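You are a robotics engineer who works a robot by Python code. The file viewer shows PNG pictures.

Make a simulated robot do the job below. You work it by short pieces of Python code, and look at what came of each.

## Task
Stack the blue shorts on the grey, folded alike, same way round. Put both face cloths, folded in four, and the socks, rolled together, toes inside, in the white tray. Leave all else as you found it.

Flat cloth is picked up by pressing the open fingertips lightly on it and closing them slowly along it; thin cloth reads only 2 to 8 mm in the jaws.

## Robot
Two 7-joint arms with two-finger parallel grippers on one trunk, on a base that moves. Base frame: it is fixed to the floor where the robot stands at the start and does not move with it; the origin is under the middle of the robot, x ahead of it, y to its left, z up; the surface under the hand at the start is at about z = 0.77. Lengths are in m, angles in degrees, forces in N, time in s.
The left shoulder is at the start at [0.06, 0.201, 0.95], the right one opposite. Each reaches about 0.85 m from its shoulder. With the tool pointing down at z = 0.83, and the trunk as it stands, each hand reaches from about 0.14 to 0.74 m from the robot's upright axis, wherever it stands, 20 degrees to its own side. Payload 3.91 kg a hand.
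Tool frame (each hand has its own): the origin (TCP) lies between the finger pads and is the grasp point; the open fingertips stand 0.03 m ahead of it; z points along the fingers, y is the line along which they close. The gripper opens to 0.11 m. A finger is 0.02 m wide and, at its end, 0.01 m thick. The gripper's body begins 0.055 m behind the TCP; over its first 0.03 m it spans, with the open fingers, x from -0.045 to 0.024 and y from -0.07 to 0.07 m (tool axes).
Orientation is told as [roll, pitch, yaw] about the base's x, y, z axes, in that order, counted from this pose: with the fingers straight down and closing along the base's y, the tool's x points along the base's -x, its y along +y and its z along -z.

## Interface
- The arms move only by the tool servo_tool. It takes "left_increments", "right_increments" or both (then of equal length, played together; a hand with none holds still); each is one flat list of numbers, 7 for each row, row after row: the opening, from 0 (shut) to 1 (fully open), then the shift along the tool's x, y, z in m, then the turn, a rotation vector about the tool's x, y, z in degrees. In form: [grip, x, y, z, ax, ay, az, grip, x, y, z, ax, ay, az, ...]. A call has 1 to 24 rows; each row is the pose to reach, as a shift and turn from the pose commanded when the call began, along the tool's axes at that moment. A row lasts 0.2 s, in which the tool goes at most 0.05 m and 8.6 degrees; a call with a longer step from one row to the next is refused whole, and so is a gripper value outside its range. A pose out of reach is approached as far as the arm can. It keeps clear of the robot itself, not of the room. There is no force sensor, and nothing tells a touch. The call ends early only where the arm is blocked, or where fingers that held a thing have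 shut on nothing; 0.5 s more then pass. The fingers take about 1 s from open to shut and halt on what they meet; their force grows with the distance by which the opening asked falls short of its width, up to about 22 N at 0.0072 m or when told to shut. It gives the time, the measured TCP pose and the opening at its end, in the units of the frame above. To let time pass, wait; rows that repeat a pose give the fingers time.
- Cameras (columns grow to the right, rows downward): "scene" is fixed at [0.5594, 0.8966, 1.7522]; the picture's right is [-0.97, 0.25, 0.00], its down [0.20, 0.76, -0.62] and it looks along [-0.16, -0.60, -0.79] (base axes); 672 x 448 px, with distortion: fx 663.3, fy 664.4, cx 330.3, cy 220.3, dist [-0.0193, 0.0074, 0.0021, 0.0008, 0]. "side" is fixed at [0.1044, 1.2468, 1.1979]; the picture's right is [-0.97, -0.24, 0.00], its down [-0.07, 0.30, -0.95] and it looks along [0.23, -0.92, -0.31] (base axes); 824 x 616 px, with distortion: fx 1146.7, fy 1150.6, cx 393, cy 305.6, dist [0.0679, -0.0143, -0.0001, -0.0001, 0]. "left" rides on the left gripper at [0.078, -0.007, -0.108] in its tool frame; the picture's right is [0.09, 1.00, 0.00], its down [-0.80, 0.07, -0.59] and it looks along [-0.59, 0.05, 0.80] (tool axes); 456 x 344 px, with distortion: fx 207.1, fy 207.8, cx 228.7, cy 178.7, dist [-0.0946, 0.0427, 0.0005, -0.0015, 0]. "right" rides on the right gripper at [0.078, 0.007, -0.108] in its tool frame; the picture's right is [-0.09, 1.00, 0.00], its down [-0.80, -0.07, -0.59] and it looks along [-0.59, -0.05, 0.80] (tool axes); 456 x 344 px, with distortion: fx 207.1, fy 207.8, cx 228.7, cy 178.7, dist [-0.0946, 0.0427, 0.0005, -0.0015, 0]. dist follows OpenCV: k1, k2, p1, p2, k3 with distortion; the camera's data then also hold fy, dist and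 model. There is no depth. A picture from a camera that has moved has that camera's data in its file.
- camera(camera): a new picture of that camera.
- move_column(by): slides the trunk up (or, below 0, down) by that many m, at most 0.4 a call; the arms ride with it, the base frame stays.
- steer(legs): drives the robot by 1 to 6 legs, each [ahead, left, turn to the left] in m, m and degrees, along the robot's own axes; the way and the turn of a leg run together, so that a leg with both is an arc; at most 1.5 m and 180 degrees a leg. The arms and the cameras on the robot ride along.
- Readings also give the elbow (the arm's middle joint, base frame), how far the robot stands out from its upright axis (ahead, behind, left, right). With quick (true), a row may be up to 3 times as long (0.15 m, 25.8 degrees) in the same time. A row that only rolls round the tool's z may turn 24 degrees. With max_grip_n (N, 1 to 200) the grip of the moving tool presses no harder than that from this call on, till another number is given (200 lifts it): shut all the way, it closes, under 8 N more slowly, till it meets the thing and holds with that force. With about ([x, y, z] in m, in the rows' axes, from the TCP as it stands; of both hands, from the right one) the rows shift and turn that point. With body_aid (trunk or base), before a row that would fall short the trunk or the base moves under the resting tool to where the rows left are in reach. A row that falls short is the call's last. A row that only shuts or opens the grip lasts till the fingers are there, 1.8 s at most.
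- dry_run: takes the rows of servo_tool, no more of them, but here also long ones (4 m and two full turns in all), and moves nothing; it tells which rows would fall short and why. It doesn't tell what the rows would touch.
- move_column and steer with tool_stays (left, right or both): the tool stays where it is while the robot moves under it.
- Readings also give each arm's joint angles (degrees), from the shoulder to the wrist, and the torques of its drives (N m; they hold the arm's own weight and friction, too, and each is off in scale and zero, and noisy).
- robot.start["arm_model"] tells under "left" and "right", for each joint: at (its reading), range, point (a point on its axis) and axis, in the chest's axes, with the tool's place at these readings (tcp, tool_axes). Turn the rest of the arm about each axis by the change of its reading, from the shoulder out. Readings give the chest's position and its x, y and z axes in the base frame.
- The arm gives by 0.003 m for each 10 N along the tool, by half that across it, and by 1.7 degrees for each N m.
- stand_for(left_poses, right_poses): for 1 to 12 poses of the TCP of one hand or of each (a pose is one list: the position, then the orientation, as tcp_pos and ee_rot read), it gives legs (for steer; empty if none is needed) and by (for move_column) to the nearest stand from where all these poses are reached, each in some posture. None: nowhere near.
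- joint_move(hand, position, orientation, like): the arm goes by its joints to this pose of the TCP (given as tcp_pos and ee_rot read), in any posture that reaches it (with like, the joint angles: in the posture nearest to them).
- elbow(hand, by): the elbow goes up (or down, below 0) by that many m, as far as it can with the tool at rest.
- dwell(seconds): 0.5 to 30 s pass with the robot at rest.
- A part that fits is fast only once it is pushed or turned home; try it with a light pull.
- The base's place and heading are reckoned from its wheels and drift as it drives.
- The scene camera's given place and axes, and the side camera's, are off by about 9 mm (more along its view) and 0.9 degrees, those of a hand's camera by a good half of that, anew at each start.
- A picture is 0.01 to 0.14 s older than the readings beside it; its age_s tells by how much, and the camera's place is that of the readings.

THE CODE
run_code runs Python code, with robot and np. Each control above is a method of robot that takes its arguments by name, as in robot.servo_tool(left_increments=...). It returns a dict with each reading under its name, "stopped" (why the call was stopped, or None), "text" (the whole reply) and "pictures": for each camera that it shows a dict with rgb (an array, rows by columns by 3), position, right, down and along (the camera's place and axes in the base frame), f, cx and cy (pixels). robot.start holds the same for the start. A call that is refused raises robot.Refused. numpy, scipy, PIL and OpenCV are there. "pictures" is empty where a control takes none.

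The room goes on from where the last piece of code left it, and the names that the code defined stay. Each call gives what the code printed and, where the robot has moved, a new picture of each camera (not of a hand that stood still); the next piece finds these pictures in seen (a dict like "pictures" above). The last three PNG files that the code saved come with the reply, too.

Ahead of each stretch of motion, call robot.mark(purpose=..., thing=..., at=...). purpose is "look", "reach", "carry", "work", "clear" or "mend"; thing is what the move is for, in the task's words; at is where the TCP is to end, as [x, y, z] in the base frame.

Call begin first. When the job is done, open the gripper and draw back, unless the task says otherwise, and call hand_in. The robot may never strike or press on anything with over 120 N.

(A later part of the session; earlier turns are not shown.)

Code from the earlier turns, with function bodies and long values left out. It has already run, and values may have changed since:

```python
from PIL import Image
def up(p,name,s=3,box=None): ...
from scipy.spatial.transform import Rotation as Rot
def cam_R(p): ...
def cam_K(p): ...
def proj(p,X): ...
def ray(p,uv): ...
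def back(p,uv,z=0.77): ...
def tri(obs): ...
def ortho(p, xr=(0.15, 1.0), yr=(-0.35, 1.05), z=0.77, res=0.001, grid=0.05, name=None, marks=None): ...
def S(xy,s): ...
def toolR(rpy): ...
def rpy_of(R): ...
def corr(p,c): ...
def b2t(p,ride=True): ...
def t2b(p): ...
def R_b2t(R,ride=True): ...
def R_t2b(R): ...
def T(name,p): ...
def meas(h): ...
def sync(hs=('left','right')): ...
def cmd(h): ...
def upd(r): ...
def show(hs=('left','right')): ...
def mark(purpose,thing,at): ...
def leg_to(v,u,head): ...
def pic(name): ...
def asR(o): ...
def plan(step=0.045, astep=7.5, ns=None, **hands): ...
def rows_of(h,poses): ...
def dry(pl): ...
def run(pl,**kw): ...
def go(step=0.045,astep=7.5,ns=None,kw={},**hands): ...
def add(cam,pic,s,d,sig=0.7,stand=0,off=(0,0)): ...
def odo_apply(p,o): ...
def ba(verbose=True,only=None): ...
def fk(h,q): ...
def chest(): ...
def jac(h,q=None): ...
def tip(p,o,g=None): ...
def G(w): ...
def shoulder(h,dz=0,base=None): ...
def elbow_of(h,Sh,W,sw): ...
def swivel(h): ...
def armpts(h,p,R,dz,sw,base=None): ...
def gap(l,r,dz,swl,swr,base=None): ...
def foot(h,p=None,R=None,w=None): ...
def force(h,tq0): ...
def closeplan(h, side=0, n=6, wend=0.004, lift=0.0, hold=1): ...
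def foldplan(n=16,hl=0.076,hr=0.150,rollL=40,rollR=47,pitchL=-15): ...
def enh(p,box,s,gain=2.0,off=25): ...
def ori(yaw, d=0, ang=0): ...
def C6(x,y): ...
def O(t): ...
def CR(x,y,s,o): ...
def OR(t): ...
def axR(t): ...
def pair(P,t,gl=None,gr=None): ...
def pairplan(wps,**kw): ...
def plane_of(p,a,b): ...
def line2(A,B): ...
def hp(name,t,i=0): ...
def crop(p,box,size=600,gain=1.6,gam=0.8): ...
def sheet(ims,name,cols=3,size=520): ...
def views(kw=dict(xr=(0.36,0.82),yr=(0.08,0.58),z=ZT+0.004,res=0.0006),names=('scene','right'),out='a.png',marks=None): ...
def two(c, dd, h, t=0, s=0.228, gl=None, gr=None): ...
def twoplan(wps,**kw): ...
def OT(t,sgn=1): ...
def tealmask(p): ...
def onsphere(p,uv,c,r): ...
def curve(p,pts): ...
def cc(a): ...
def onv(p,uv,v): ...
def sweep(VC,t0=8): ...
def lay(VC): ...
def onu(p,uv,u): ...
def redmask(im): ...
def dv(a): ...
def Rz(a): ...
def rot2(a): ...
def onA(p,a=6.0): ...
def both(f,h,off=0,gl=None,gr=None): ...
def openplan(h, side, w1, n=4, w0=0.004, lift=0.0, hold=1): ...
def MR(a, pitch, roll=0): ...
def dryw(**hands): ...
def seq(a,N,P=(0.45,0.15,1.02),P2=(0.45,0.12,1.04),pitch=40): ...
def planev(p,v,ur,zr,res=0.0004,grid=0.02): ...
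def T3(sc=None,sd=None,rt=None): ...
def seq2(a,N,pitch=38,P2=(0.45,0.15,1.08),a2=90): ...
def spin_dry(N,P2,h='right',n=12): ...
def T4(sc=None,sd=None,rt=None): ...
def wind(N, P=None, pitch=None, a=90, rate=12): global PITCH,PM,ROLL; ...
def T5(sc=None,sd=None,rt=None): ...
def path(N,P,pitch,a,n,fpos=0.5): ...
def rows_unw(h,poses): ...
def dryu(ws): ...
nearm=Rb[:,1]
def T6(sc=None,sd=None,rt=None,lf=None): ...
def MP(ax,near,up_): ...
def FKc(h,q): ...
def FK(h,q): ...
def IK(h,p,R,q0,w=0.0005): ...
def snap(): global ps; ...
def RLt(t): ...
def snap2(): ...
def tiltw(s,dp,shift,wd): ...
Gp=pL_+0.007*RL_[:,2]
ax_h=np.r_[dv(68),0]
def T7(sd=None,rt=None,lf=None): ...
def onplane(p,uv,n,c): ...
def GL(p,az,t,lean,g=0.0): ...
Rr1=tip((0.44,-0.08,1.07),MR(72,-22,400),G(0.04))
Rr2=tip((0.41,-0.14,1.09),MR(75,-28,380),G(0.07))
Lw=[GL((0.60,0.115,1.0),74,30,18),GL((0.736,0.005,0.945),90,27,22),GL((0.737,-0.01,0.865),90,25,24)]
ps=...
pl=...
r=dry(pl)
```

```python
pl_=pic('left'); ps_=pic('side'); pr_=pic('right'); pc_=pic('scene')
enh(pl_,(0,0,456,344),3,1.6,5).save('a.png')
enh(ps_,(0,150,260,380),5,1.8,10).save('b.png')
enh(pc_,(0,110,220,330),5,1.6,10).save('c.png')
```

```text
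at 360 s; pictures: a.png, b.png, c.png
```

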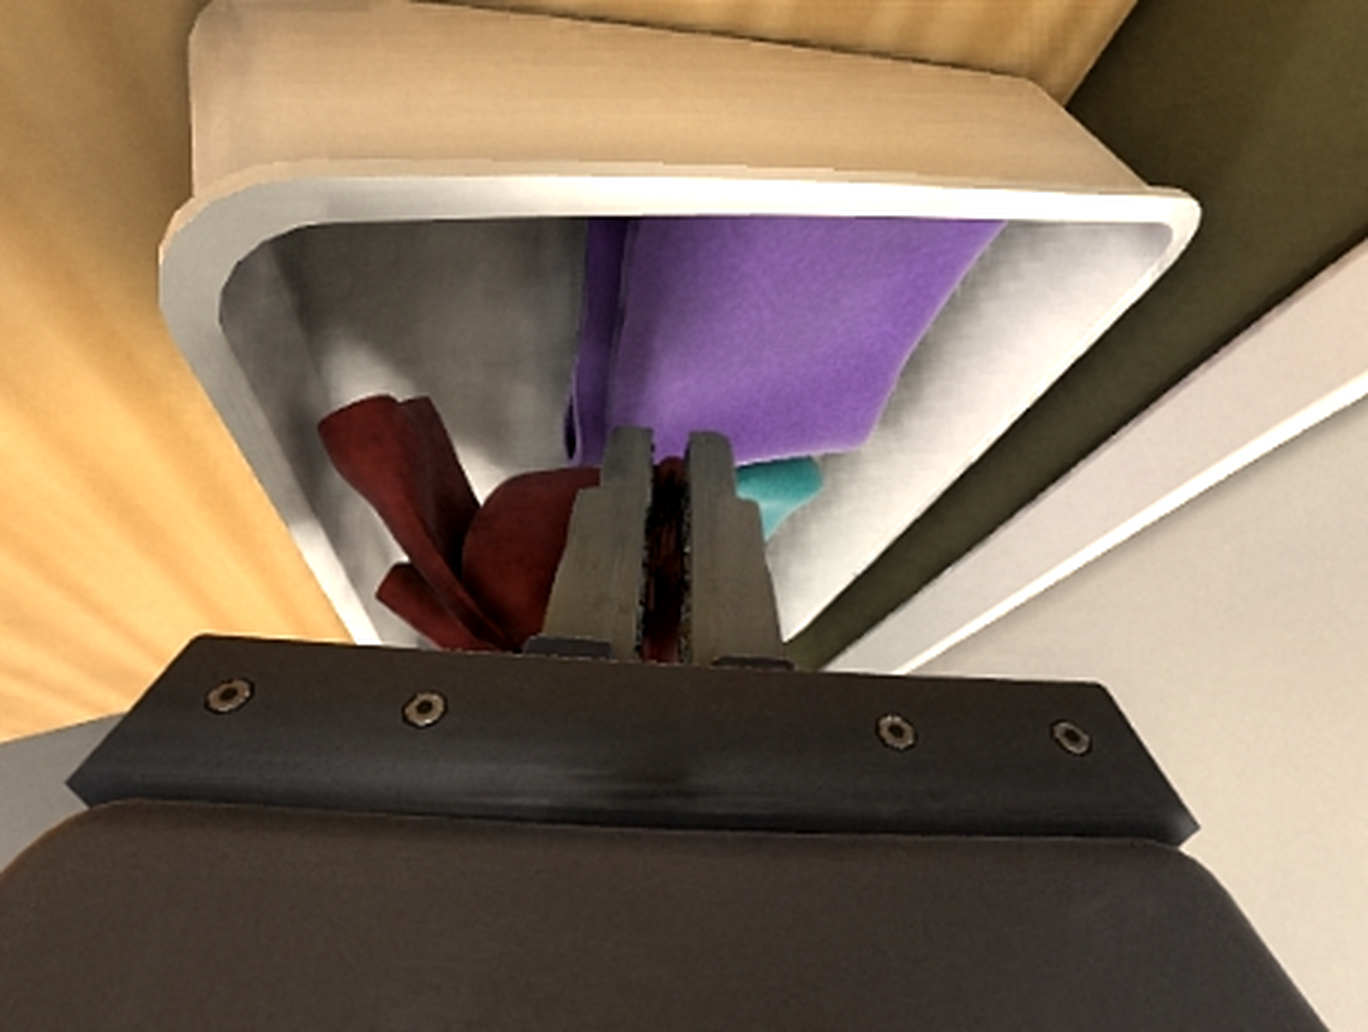

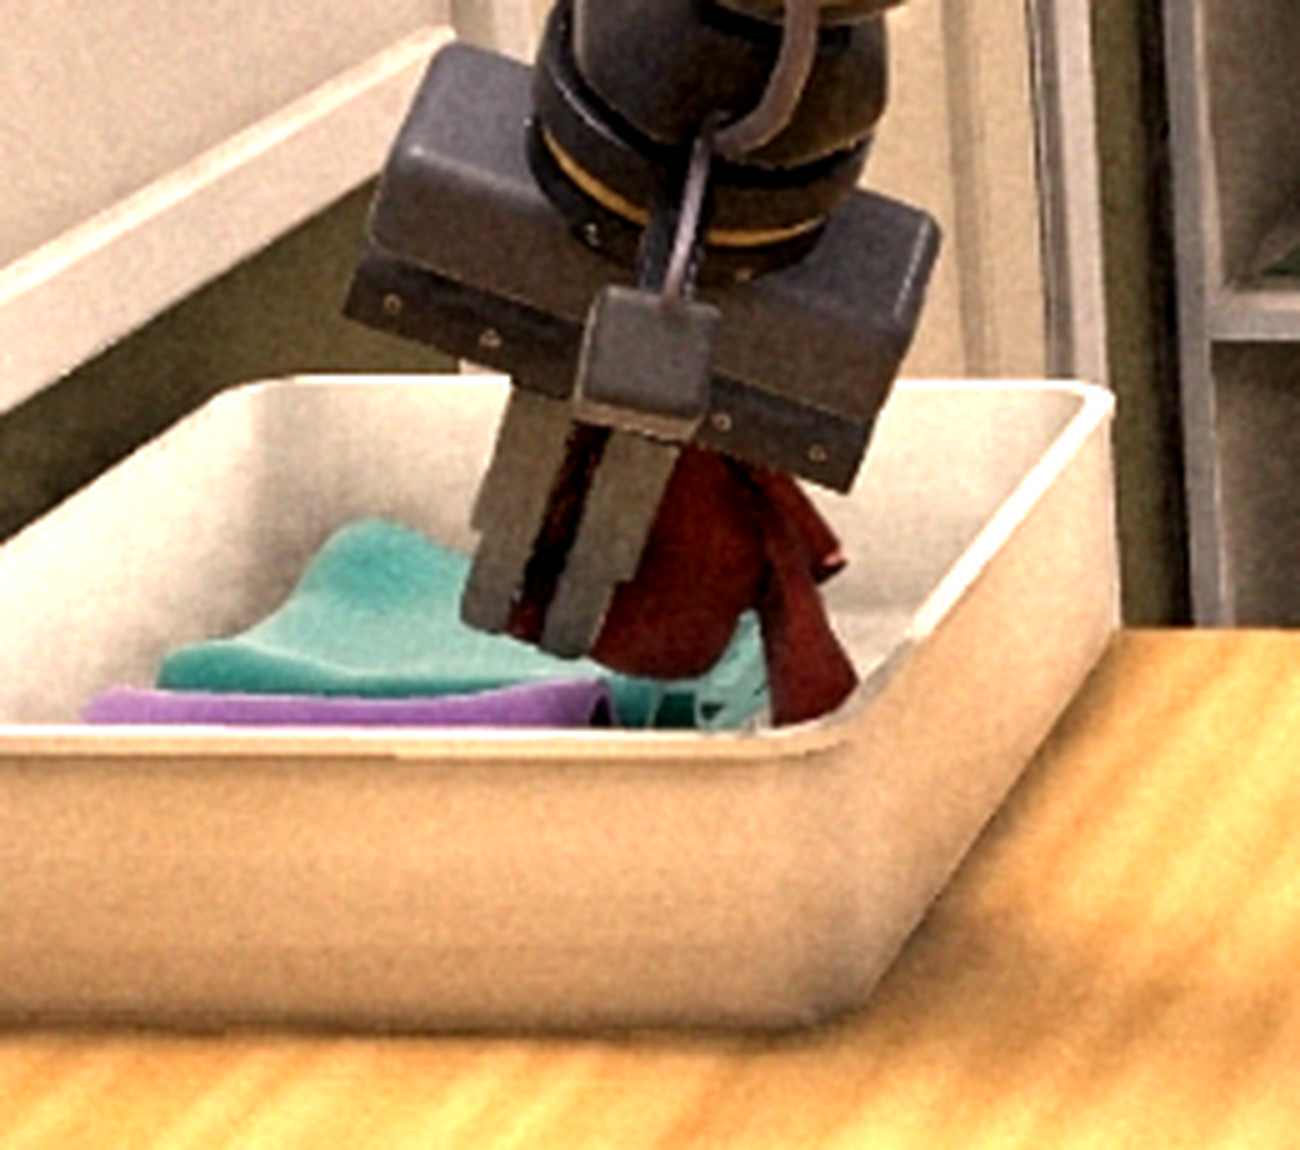

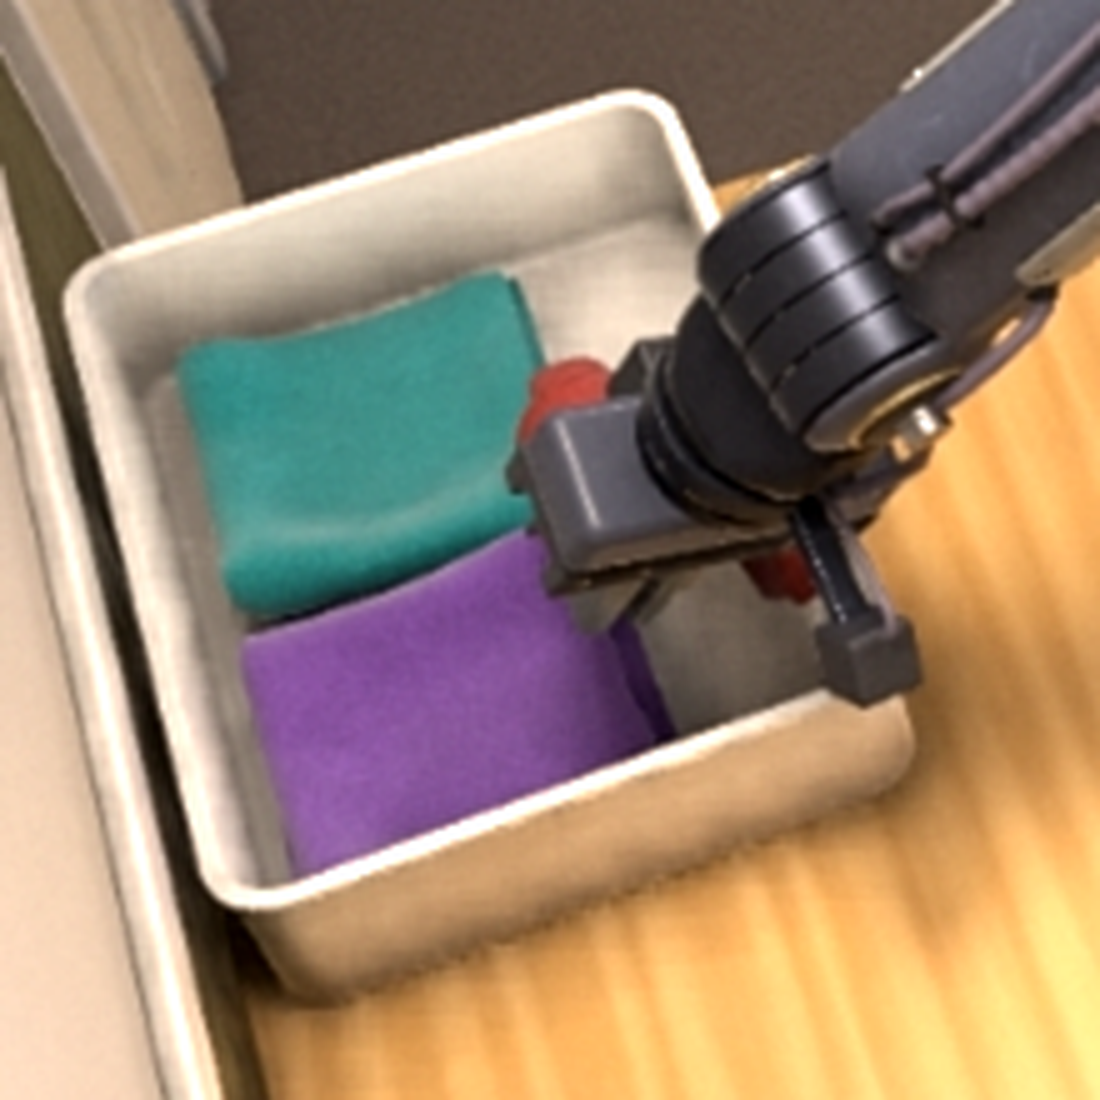

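```python
w=[GL((0.736,-0.01,0.838),90,23,24), GL((0.712,-0.01,0.826),90,17,18)]
mark('carry','the rolled socks',GL((0.702,-0.01,0.807),90,8,10)[0])
pl=plan(step=0.008,astep=4,left=w)
run(pl)
show(('left',))
pl_=pic('left'); ps_=pic('side'); pc_=pic('scene')
enh(pl_,(0,0,456,344),3,1.8,5).save('a.png')
enh(ps_,(0,150,260,380),5,1.8,10).save('b.png')
enh(pc_,(0,110,220,330),5,1.6,10).save('c.png')
```

```text
left p [ 0.709  -0.0094  0.8326] rpy [ 16.9 -17.9 -90.2] w 0.007 err mm [-1.  -1.5  0.2] q [-27.9, 76.3, -28.6, 62.5, 37.1, 32.5, -95.9] tq [-6.09, -17.81, -0.58, -6.0, 0.28, -0.06, 0.35] elb [0.411 0.1   1.219]
t 361.6 stopped None base [0.063 0.019] -0.2 chest z 1.0905 out [0.69, 0.29, 0.29, 0.61]
at 362 s; pictures: scene, left, side, a.png, b.png, c.png
```

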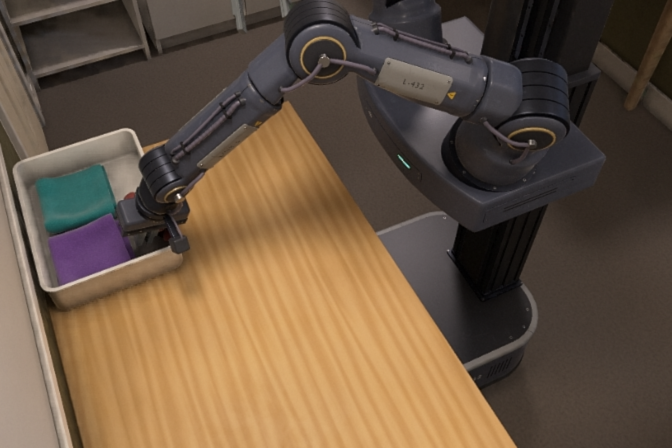

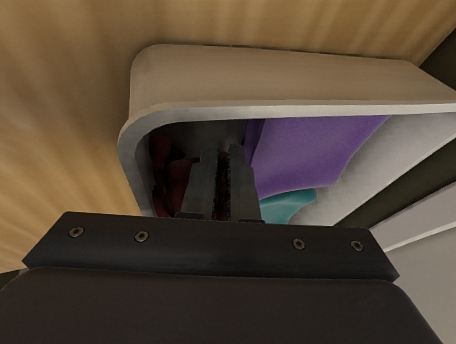

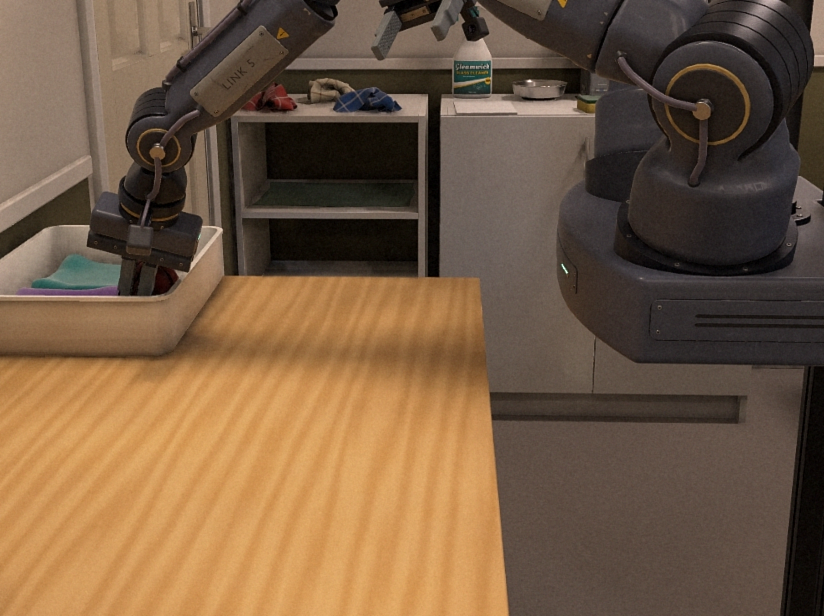

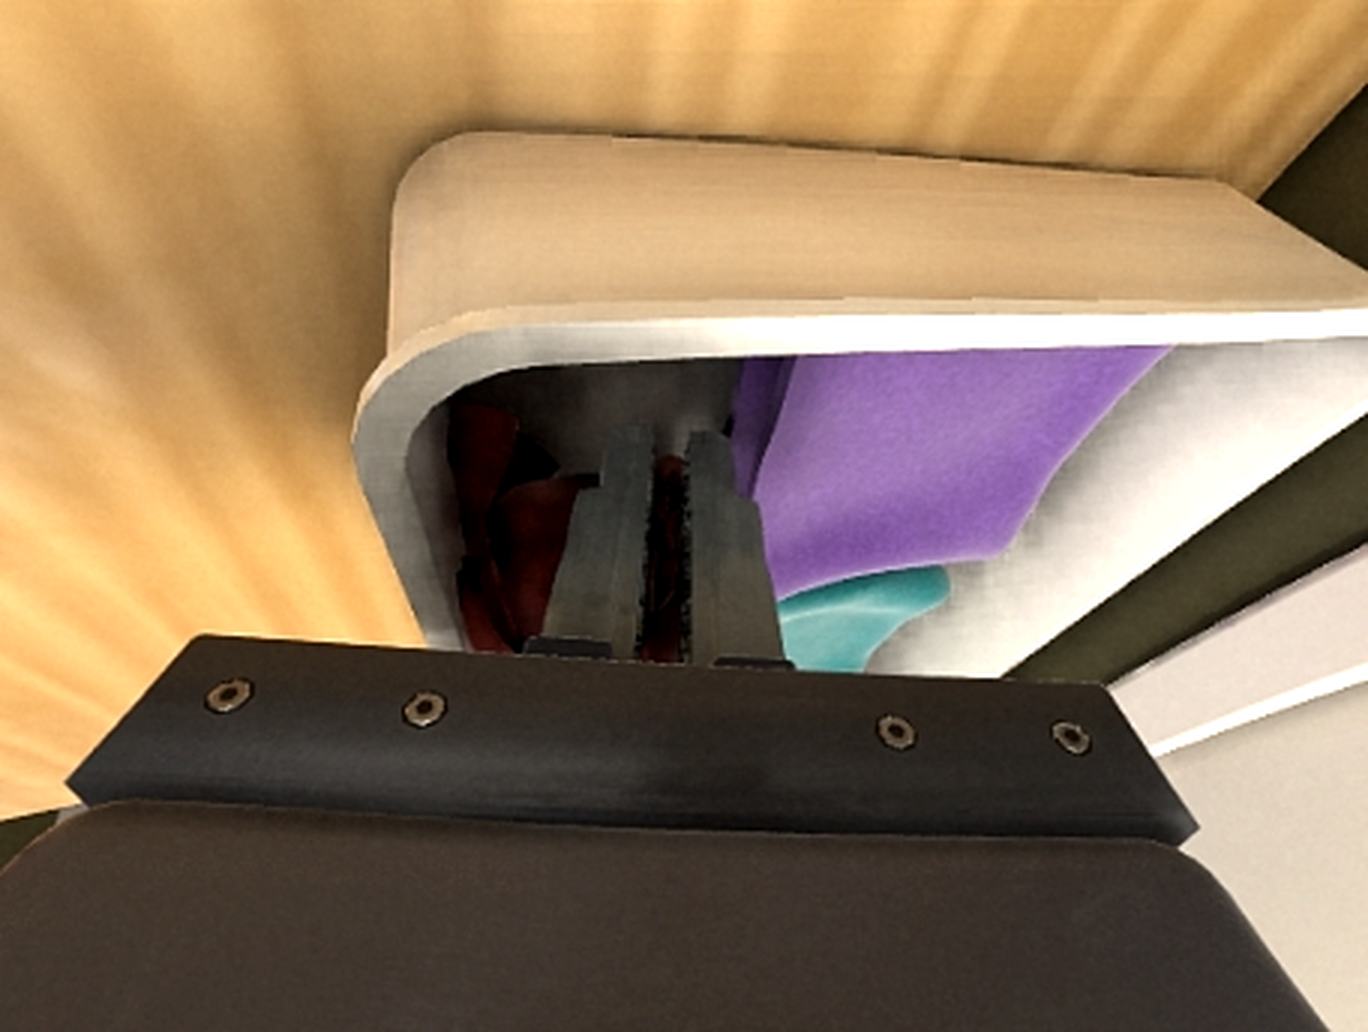

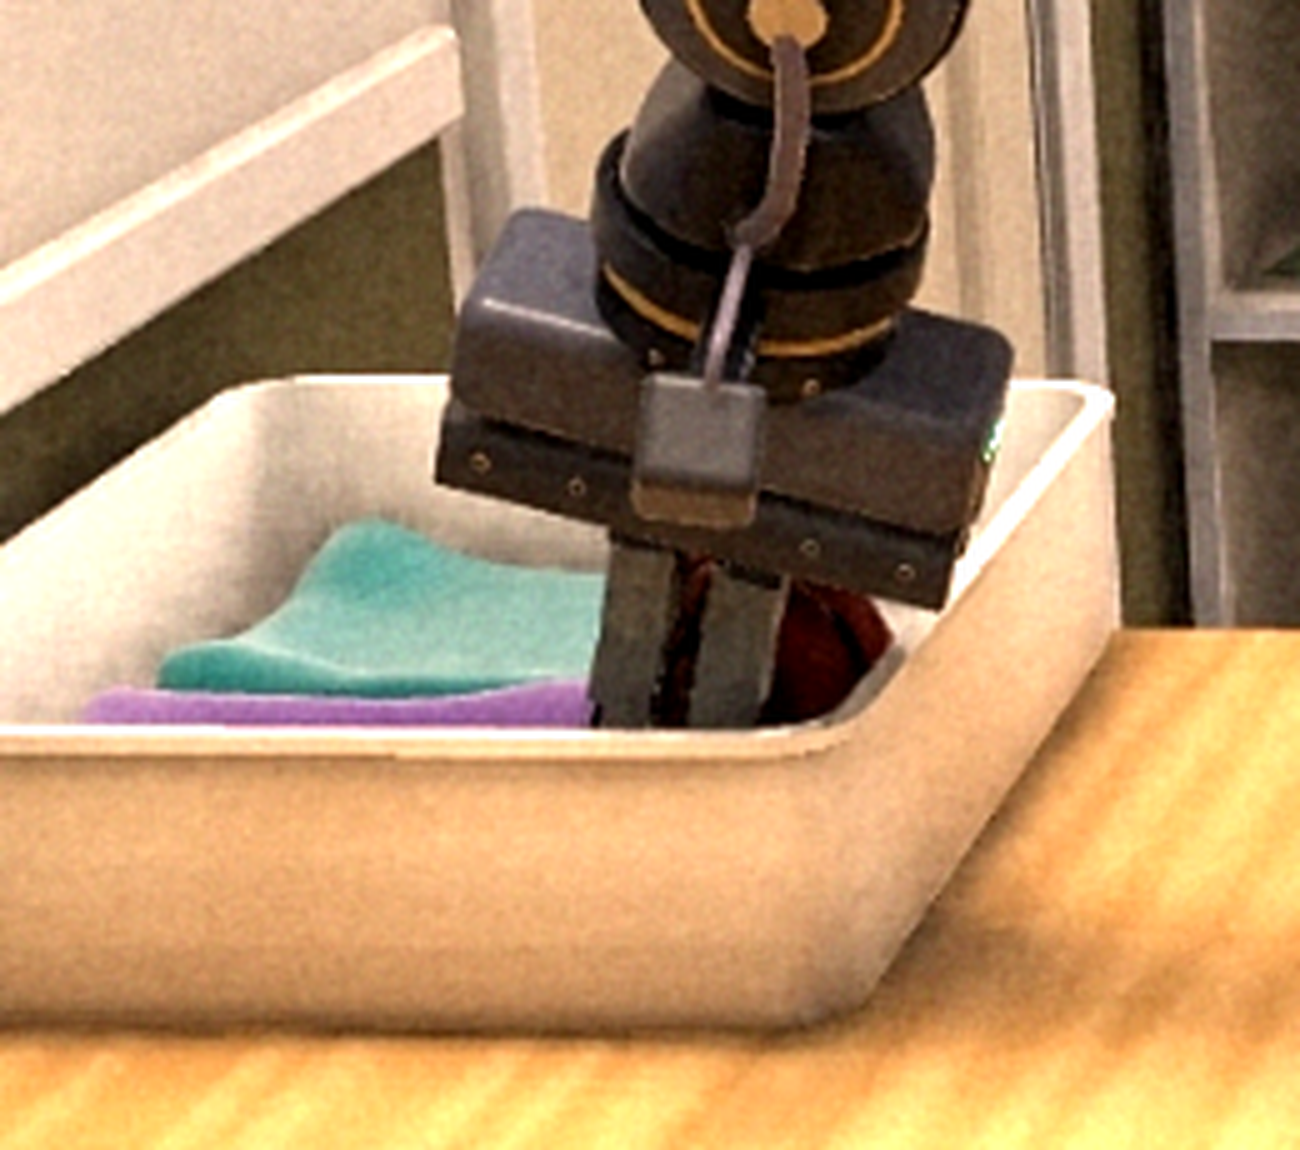

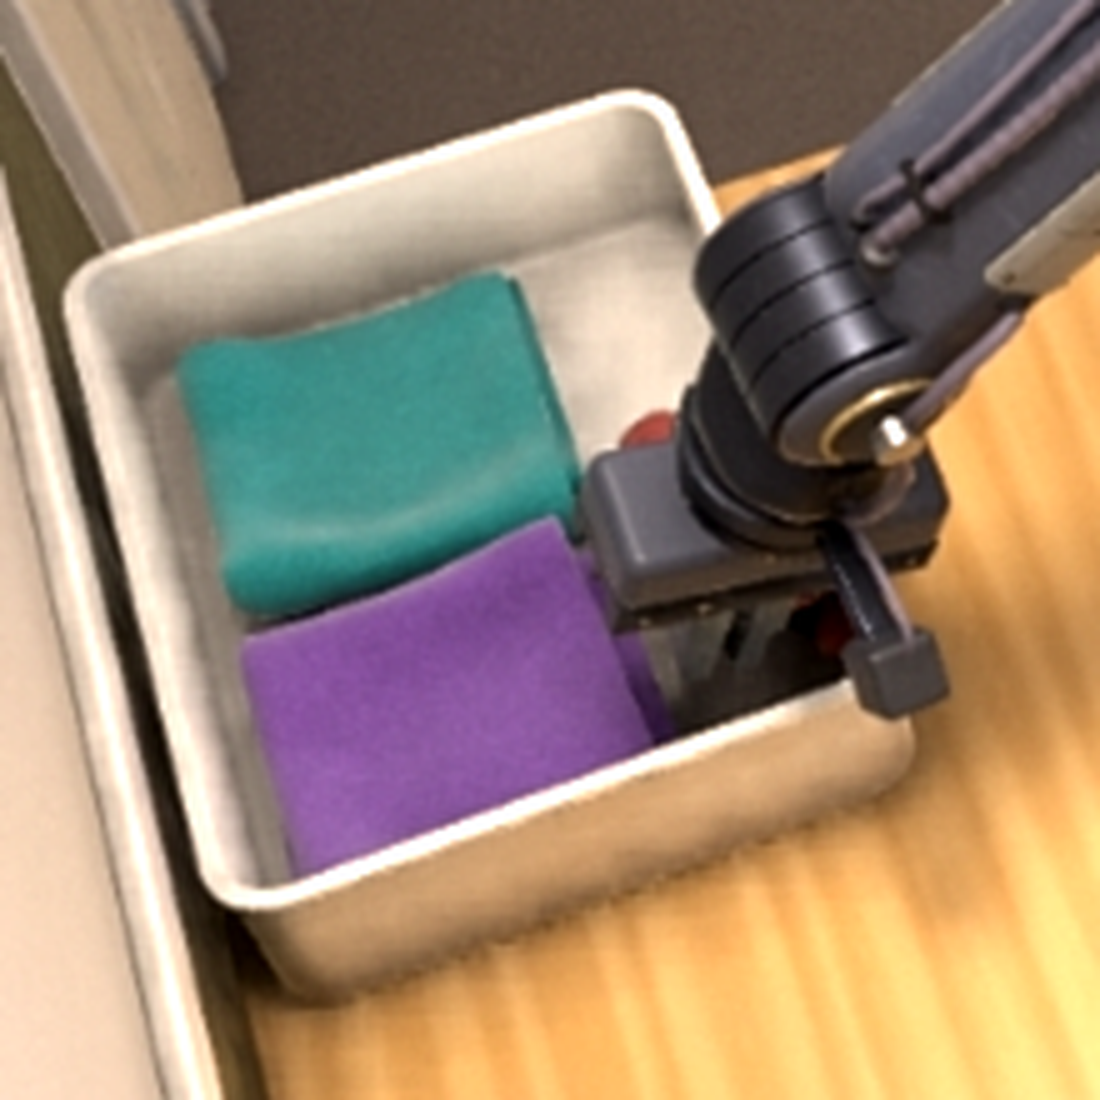

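```python
enh(pl_,(120,100,280,230),9,4.5,3).save('a.png')
pr_=pic('right'); Image.fromarray(pr_['rgb']).resize((1368,1032),Image.LANCZOS).save('b.png')
for t in (8,0,-8,-15):
    pl=plan(step=0.008,astep=4,left=[GL((0.708,-0.01,0.808),90,t,12)])
    print(t); r=dry(pl)
```

```text
8
DRY n=3: every row is in reach
0
DRY n=5: every row is in reach
-8
DRY n=7: every row is in reach
-15
DRY n=9: left hand would fall short: row 9 (row 9: joint 4 at its end (1 is at the shoulder); short by 0.003 m and 5.0 degrees; no clear posture reaches the last pose from here; it does with the base 0.1 m ahead and 0.0 to the left; it does with the tool turned by [5.0, -29.0, 6.0] degrees about the base axes; with body_aid the robot looks for a place from which the rows are in reach)
at 365 s; pictures: scene, side, a.png, b.png
```

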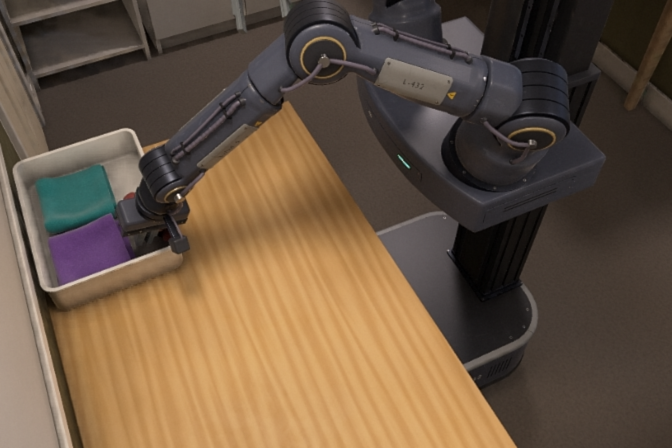

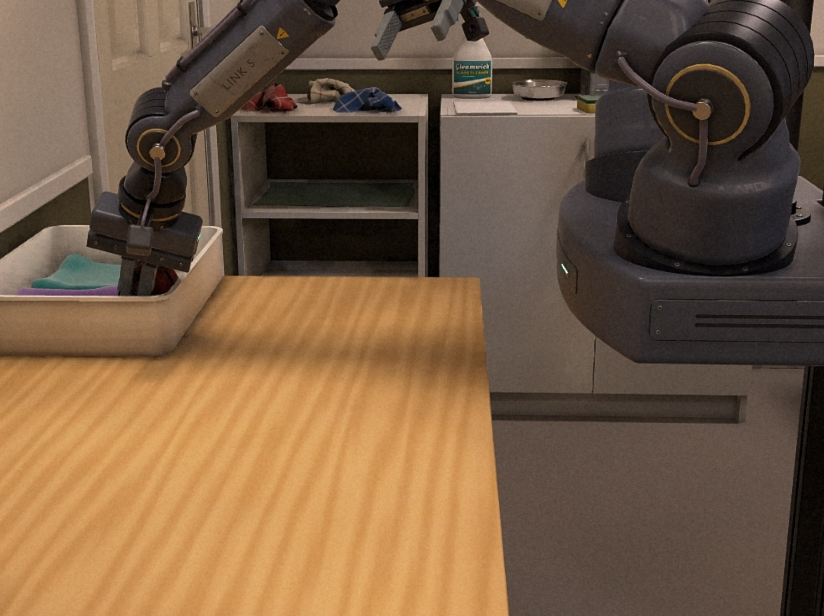

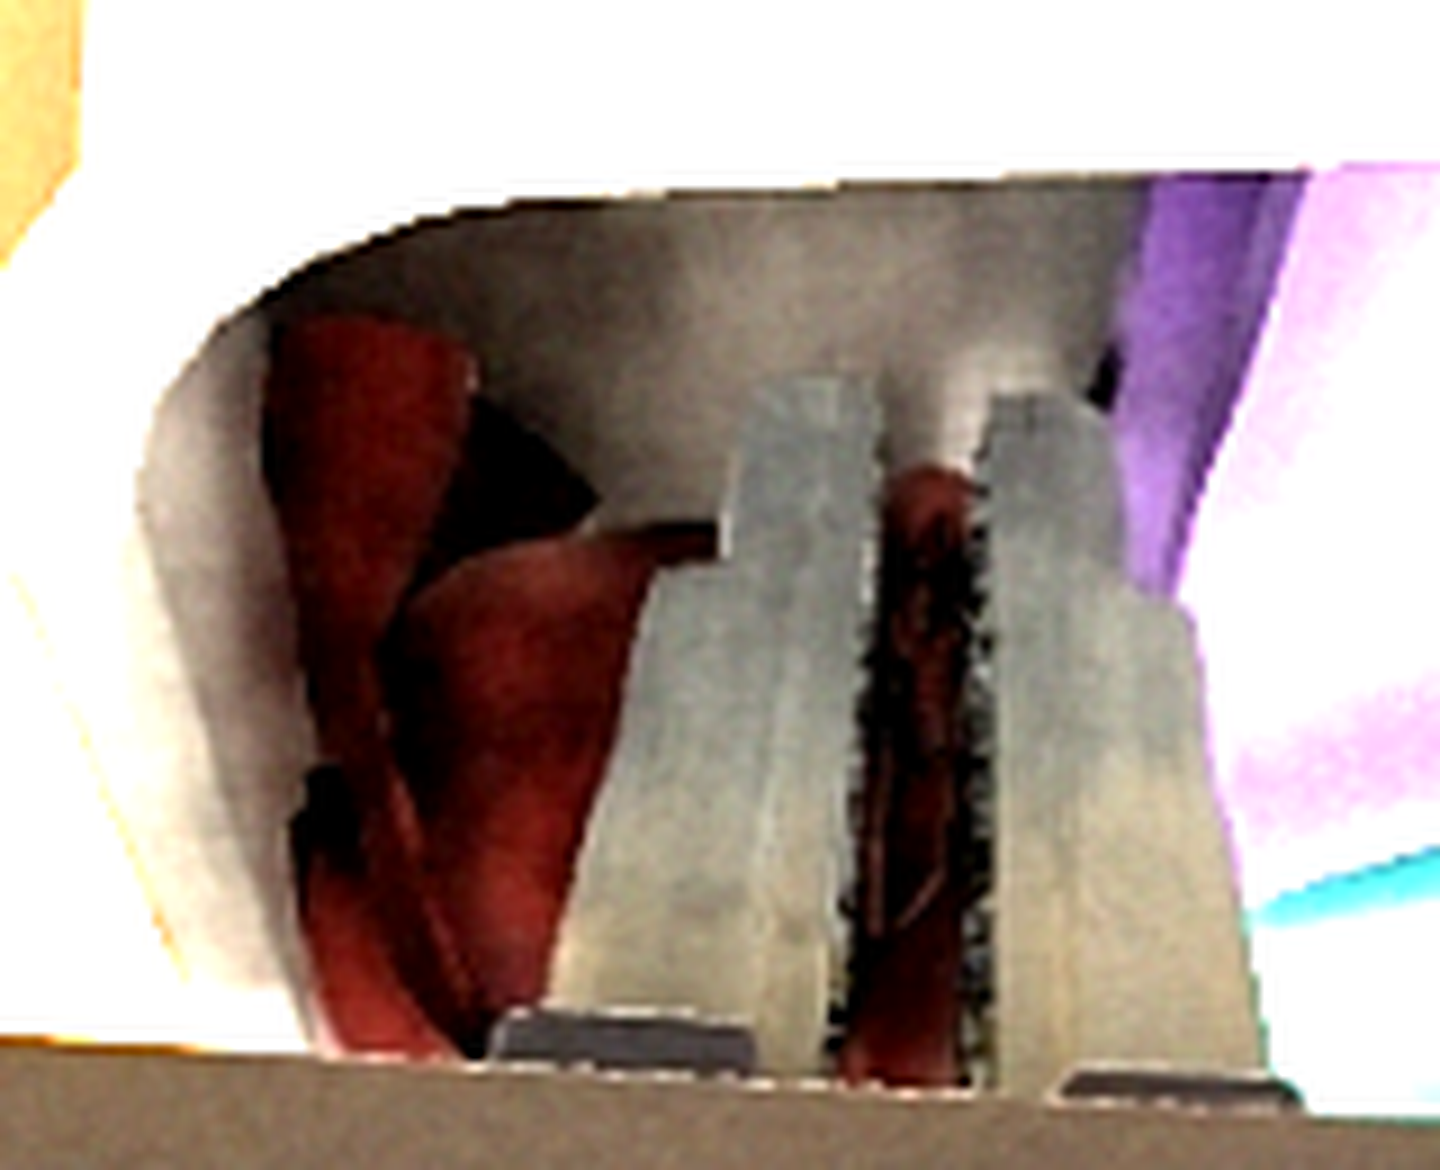

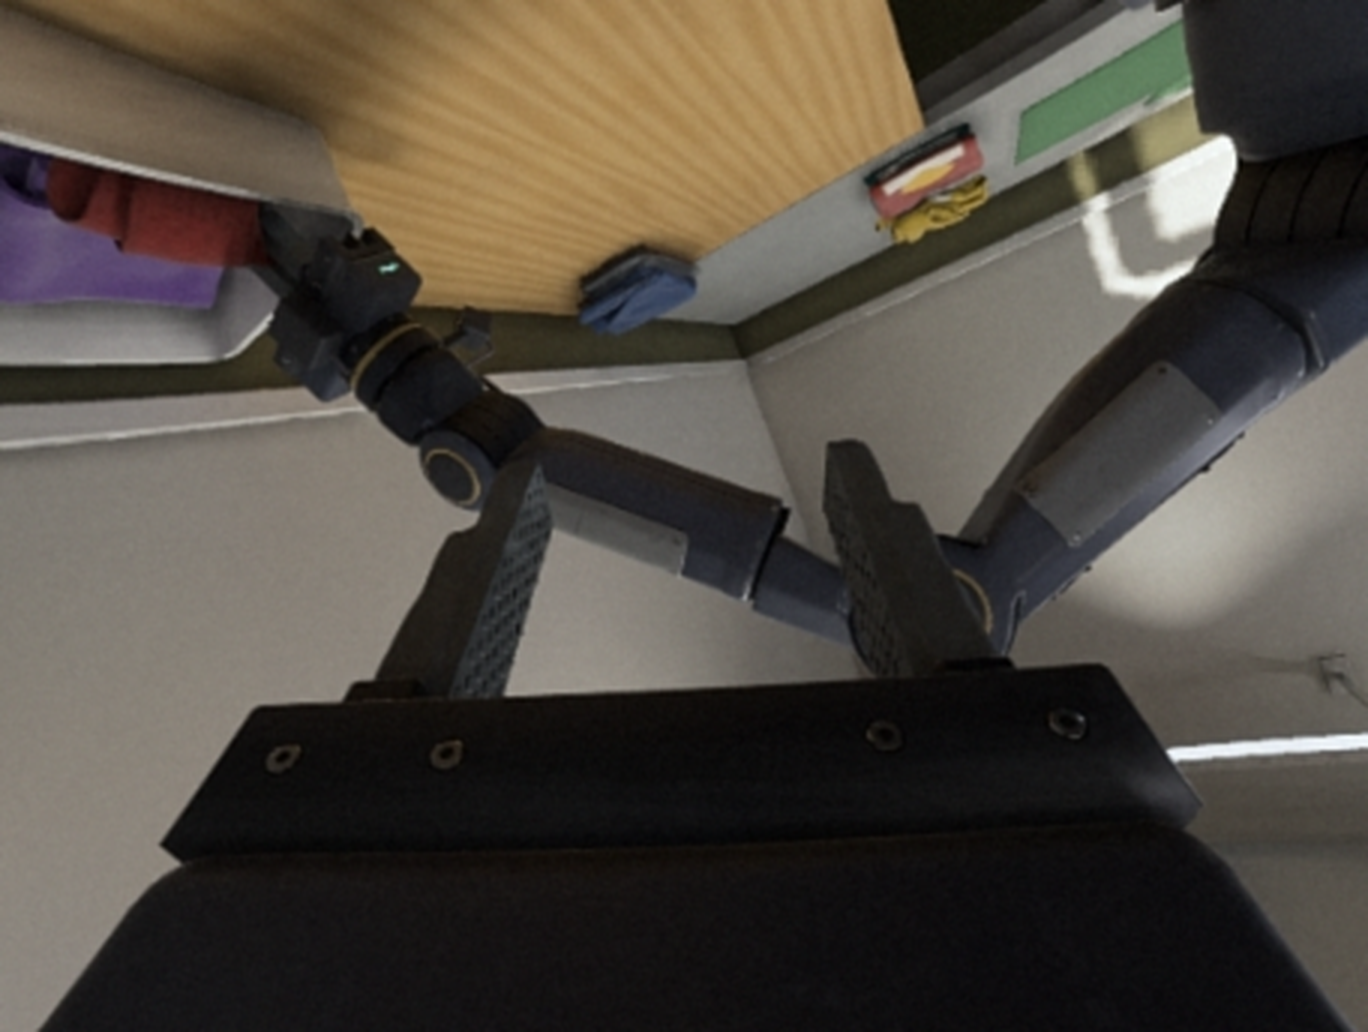

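```python
pl=plan(step=0.005,astep=4,left=[GL((0.709,-0.01,0.814),90,3,13),GL((0.705,-0.01,0.807),90,-6,8)])
r=dry(pl)
if 'every row' in r['text']: run(pl)
show(('left',))
pl_=pic('left'); pr_=pic('right'); pc_=pic('scene')
enh(pl_,(100,80,320,240),7,3.5,3).save('a.png')
enh(pr_,(0,20,160,140),8,1.8,5).rotate(180).save('b.png')
enh(pc_,(0,110,220,330),5,1.6,10).save('c.png')
```

```text
DRY n=7: every row is in reach
left p [ 0.7042 -0.0108  0.8141] rpy [ -5.8  -7.9 -90.1] w 0.007 err mm [-1.5 -1.8  0.2] q [-21.3, 93.6, -35.7, 22.5, 27.3, 75.9, -78.3] tq [-7.11, -20.51, -0.18, -6.03, 0.37, 0.11, 0.21] elb [0.436 0.094 1.113]
t 367.6 stopped None base [0.063 0.019] -0.2 chest z 1.0906 out [0.71, 0.29, 0.29, 0.61]
at 368 s; pictures: scene, left, side, a.png, b.png, c.png
```

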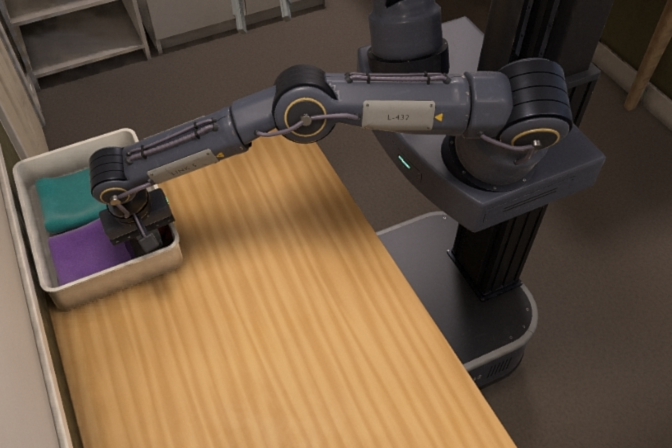

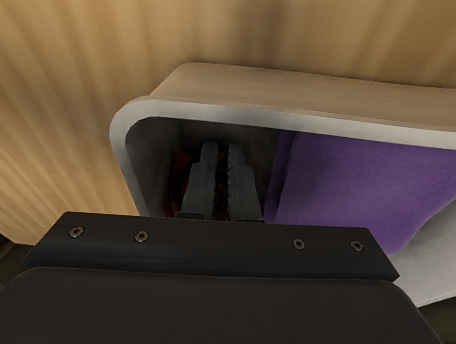

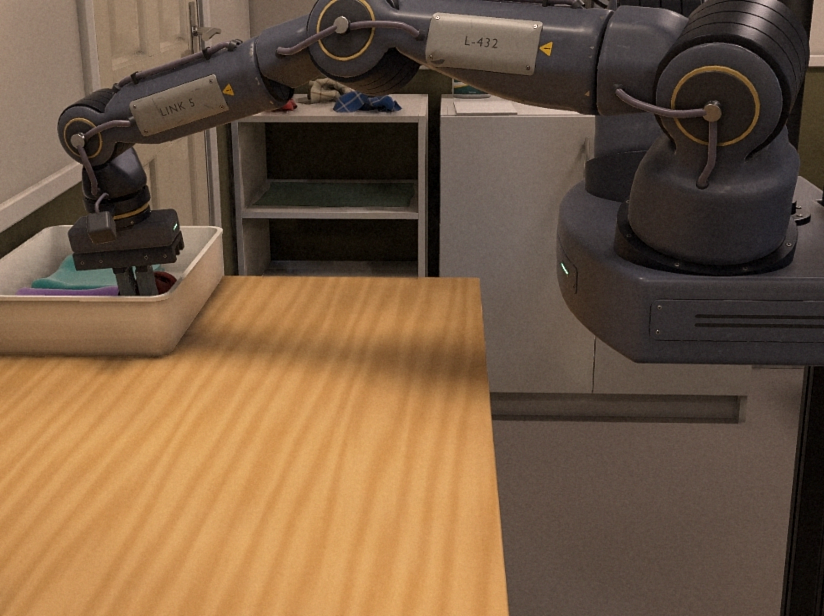

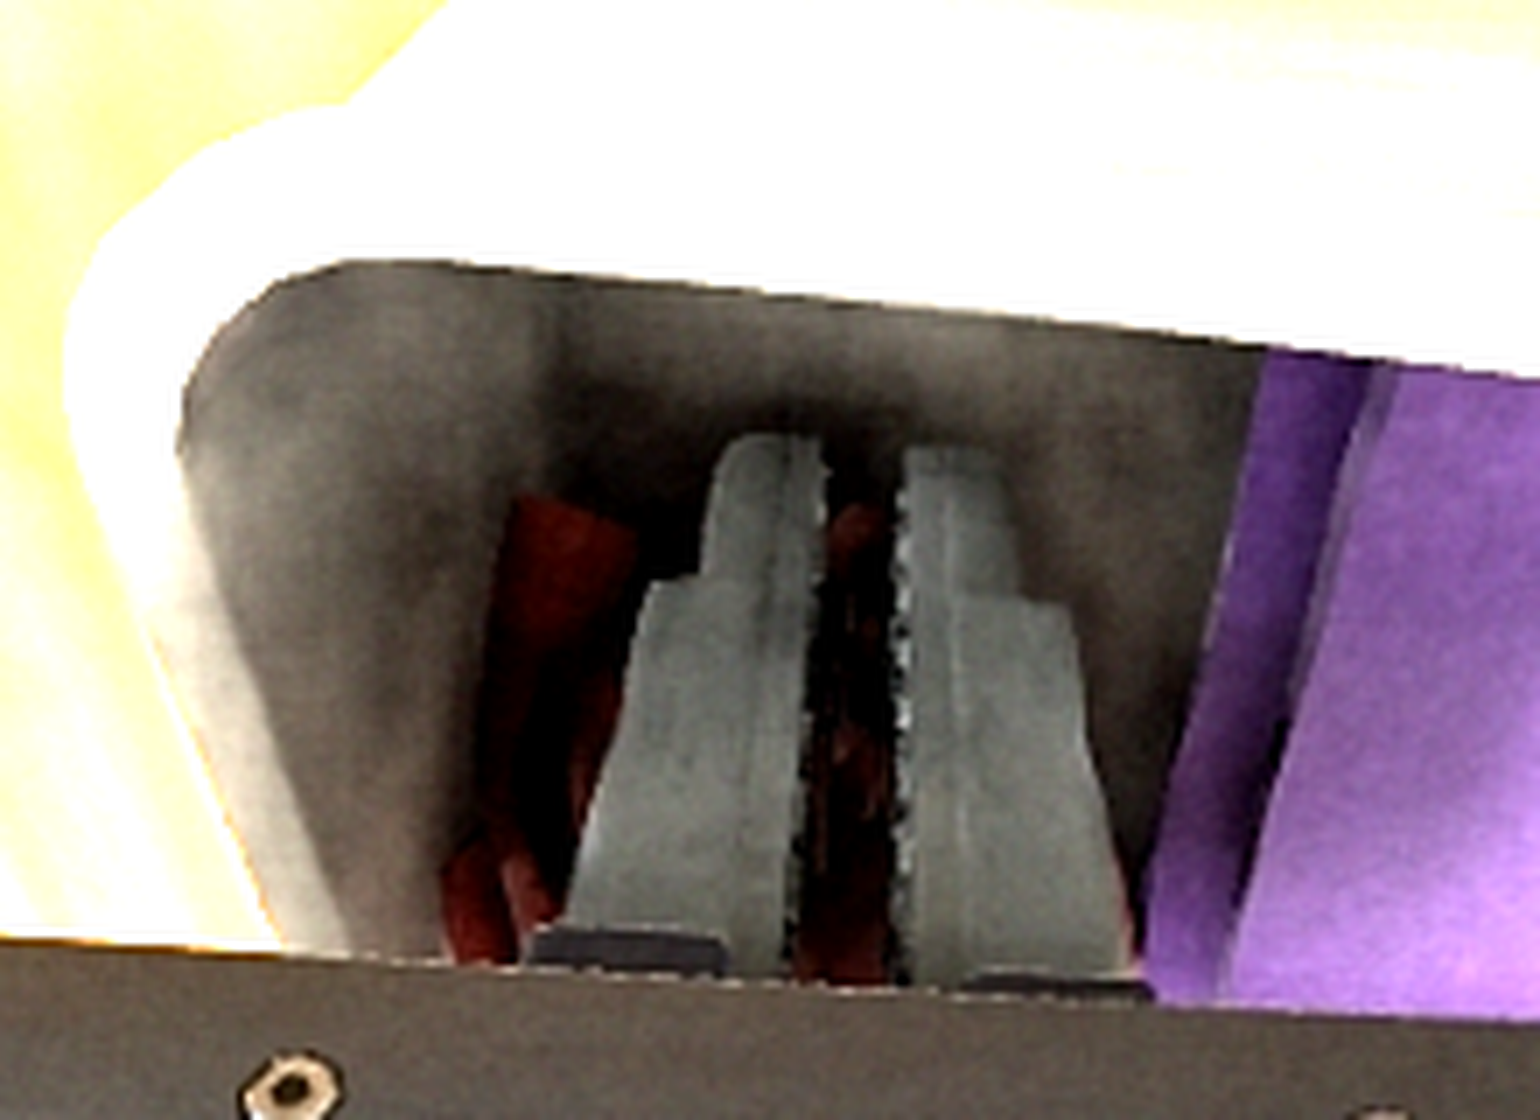

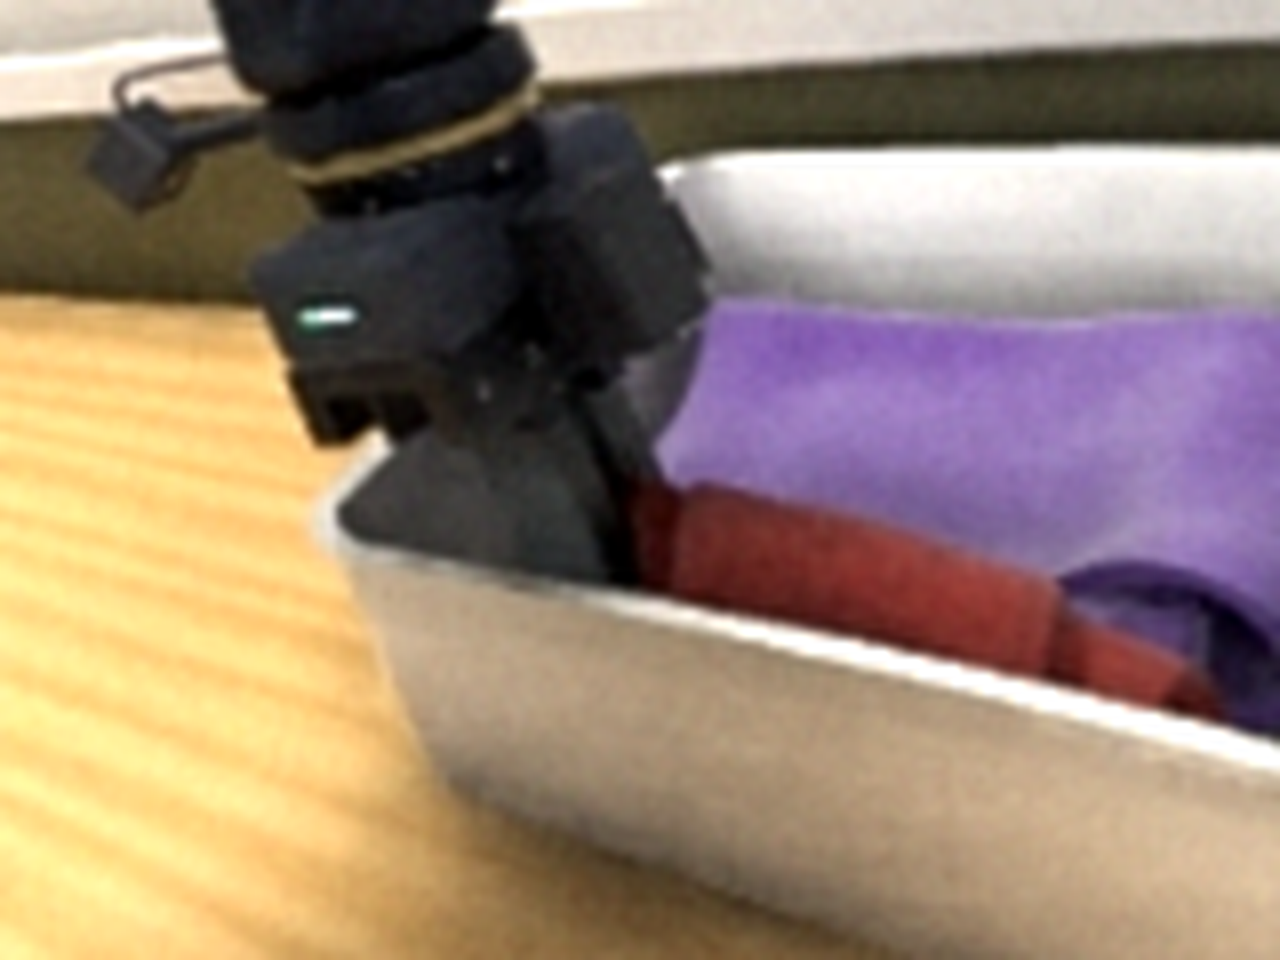

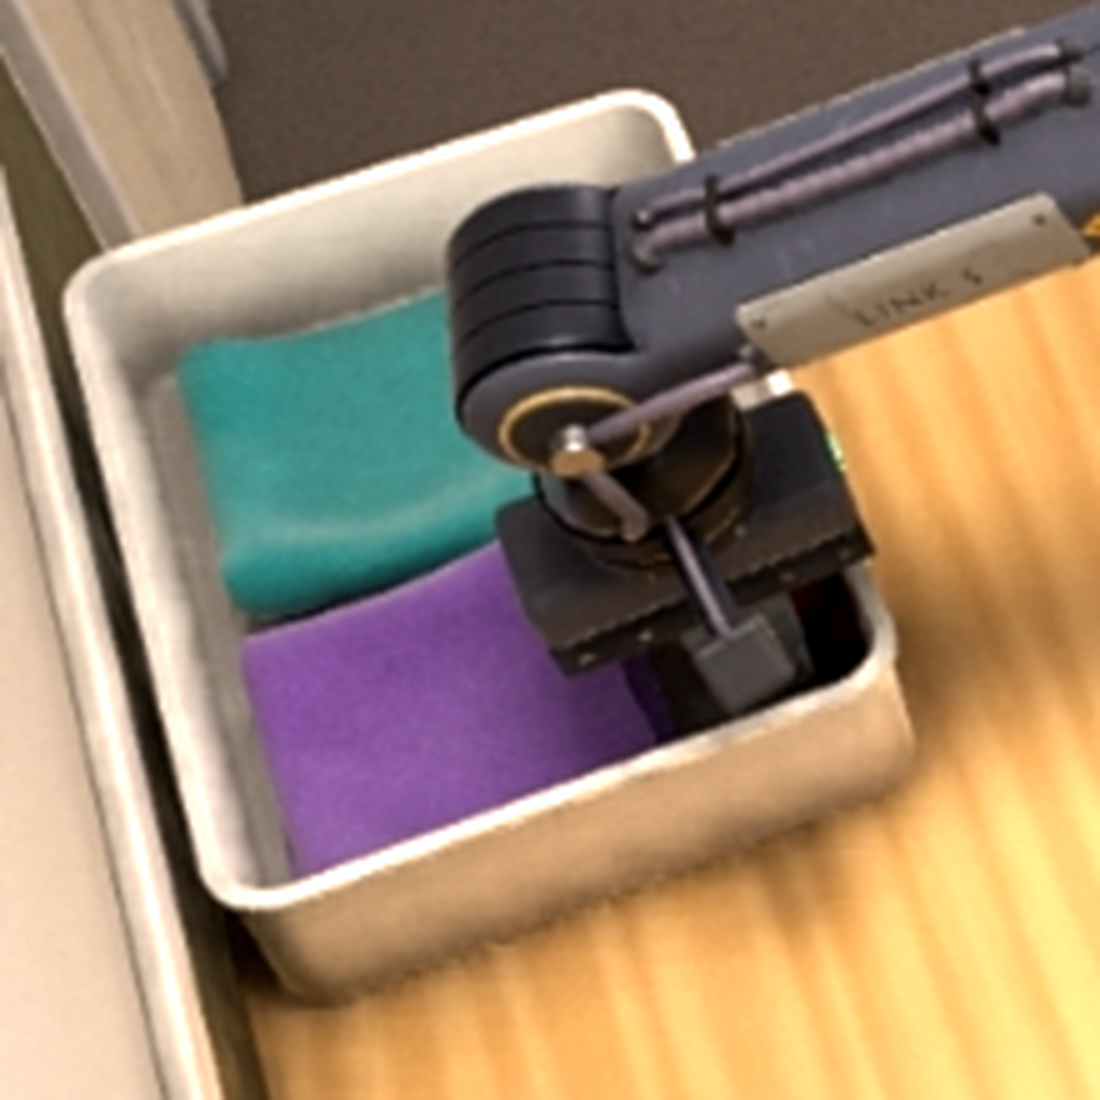

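```python
mark('clear','the rolled socks',GL((0.712,0.008,0.83),90,0,8)[0])
pl=plan(step=0.005,astep=4,ns=[4,2,0],left=[GL((0.711,-0.01,0.810),90,-4,8,G(0.030)),GL((0.711,-0.01,0.810),90,-4,8,G(0.030)),GL((0.712,0.008,0.816),90,-2,6,G(0.030))])
r=dry(pl)
if 'every row' in r['text']: run(pl)
show(('left',))
pl_=pic('left'); pr_=pic('right'); pc_=pic('scene')
enh(pl_,(100,80,320,240),7,3.5,3).save('a.png')
enh(pr_,(0,20,160,140),8,1.8,5).rotate(180).save('b.png')
enh(pc_,(0,110,220,330),5,1.6,10).save('c.png')
```

```text
DRY n=10: every row is in reach
left p [0.7114 0.0073 0.823 ] rpy [ -2.1  -6.1 -90.2] w 0.03 err mm [-0.9 -1.4  0. ] q [-23.2, 89.5, -36.6, 30.6, 26.1, 69.9, -80.4] tq [-7.17, -19.91, -0.56, -6.43, 0.24, 0.11, 0.25] elb [0.431 0.093 1.139]
t 369.9 stopped None base [0.063 0.019] -0.2 chest z 1.0905 out [0.71, 0.29, 0.29, 0.61]
at 370 s; pictures: scene, left, side, a.png, b.png, c.png
```

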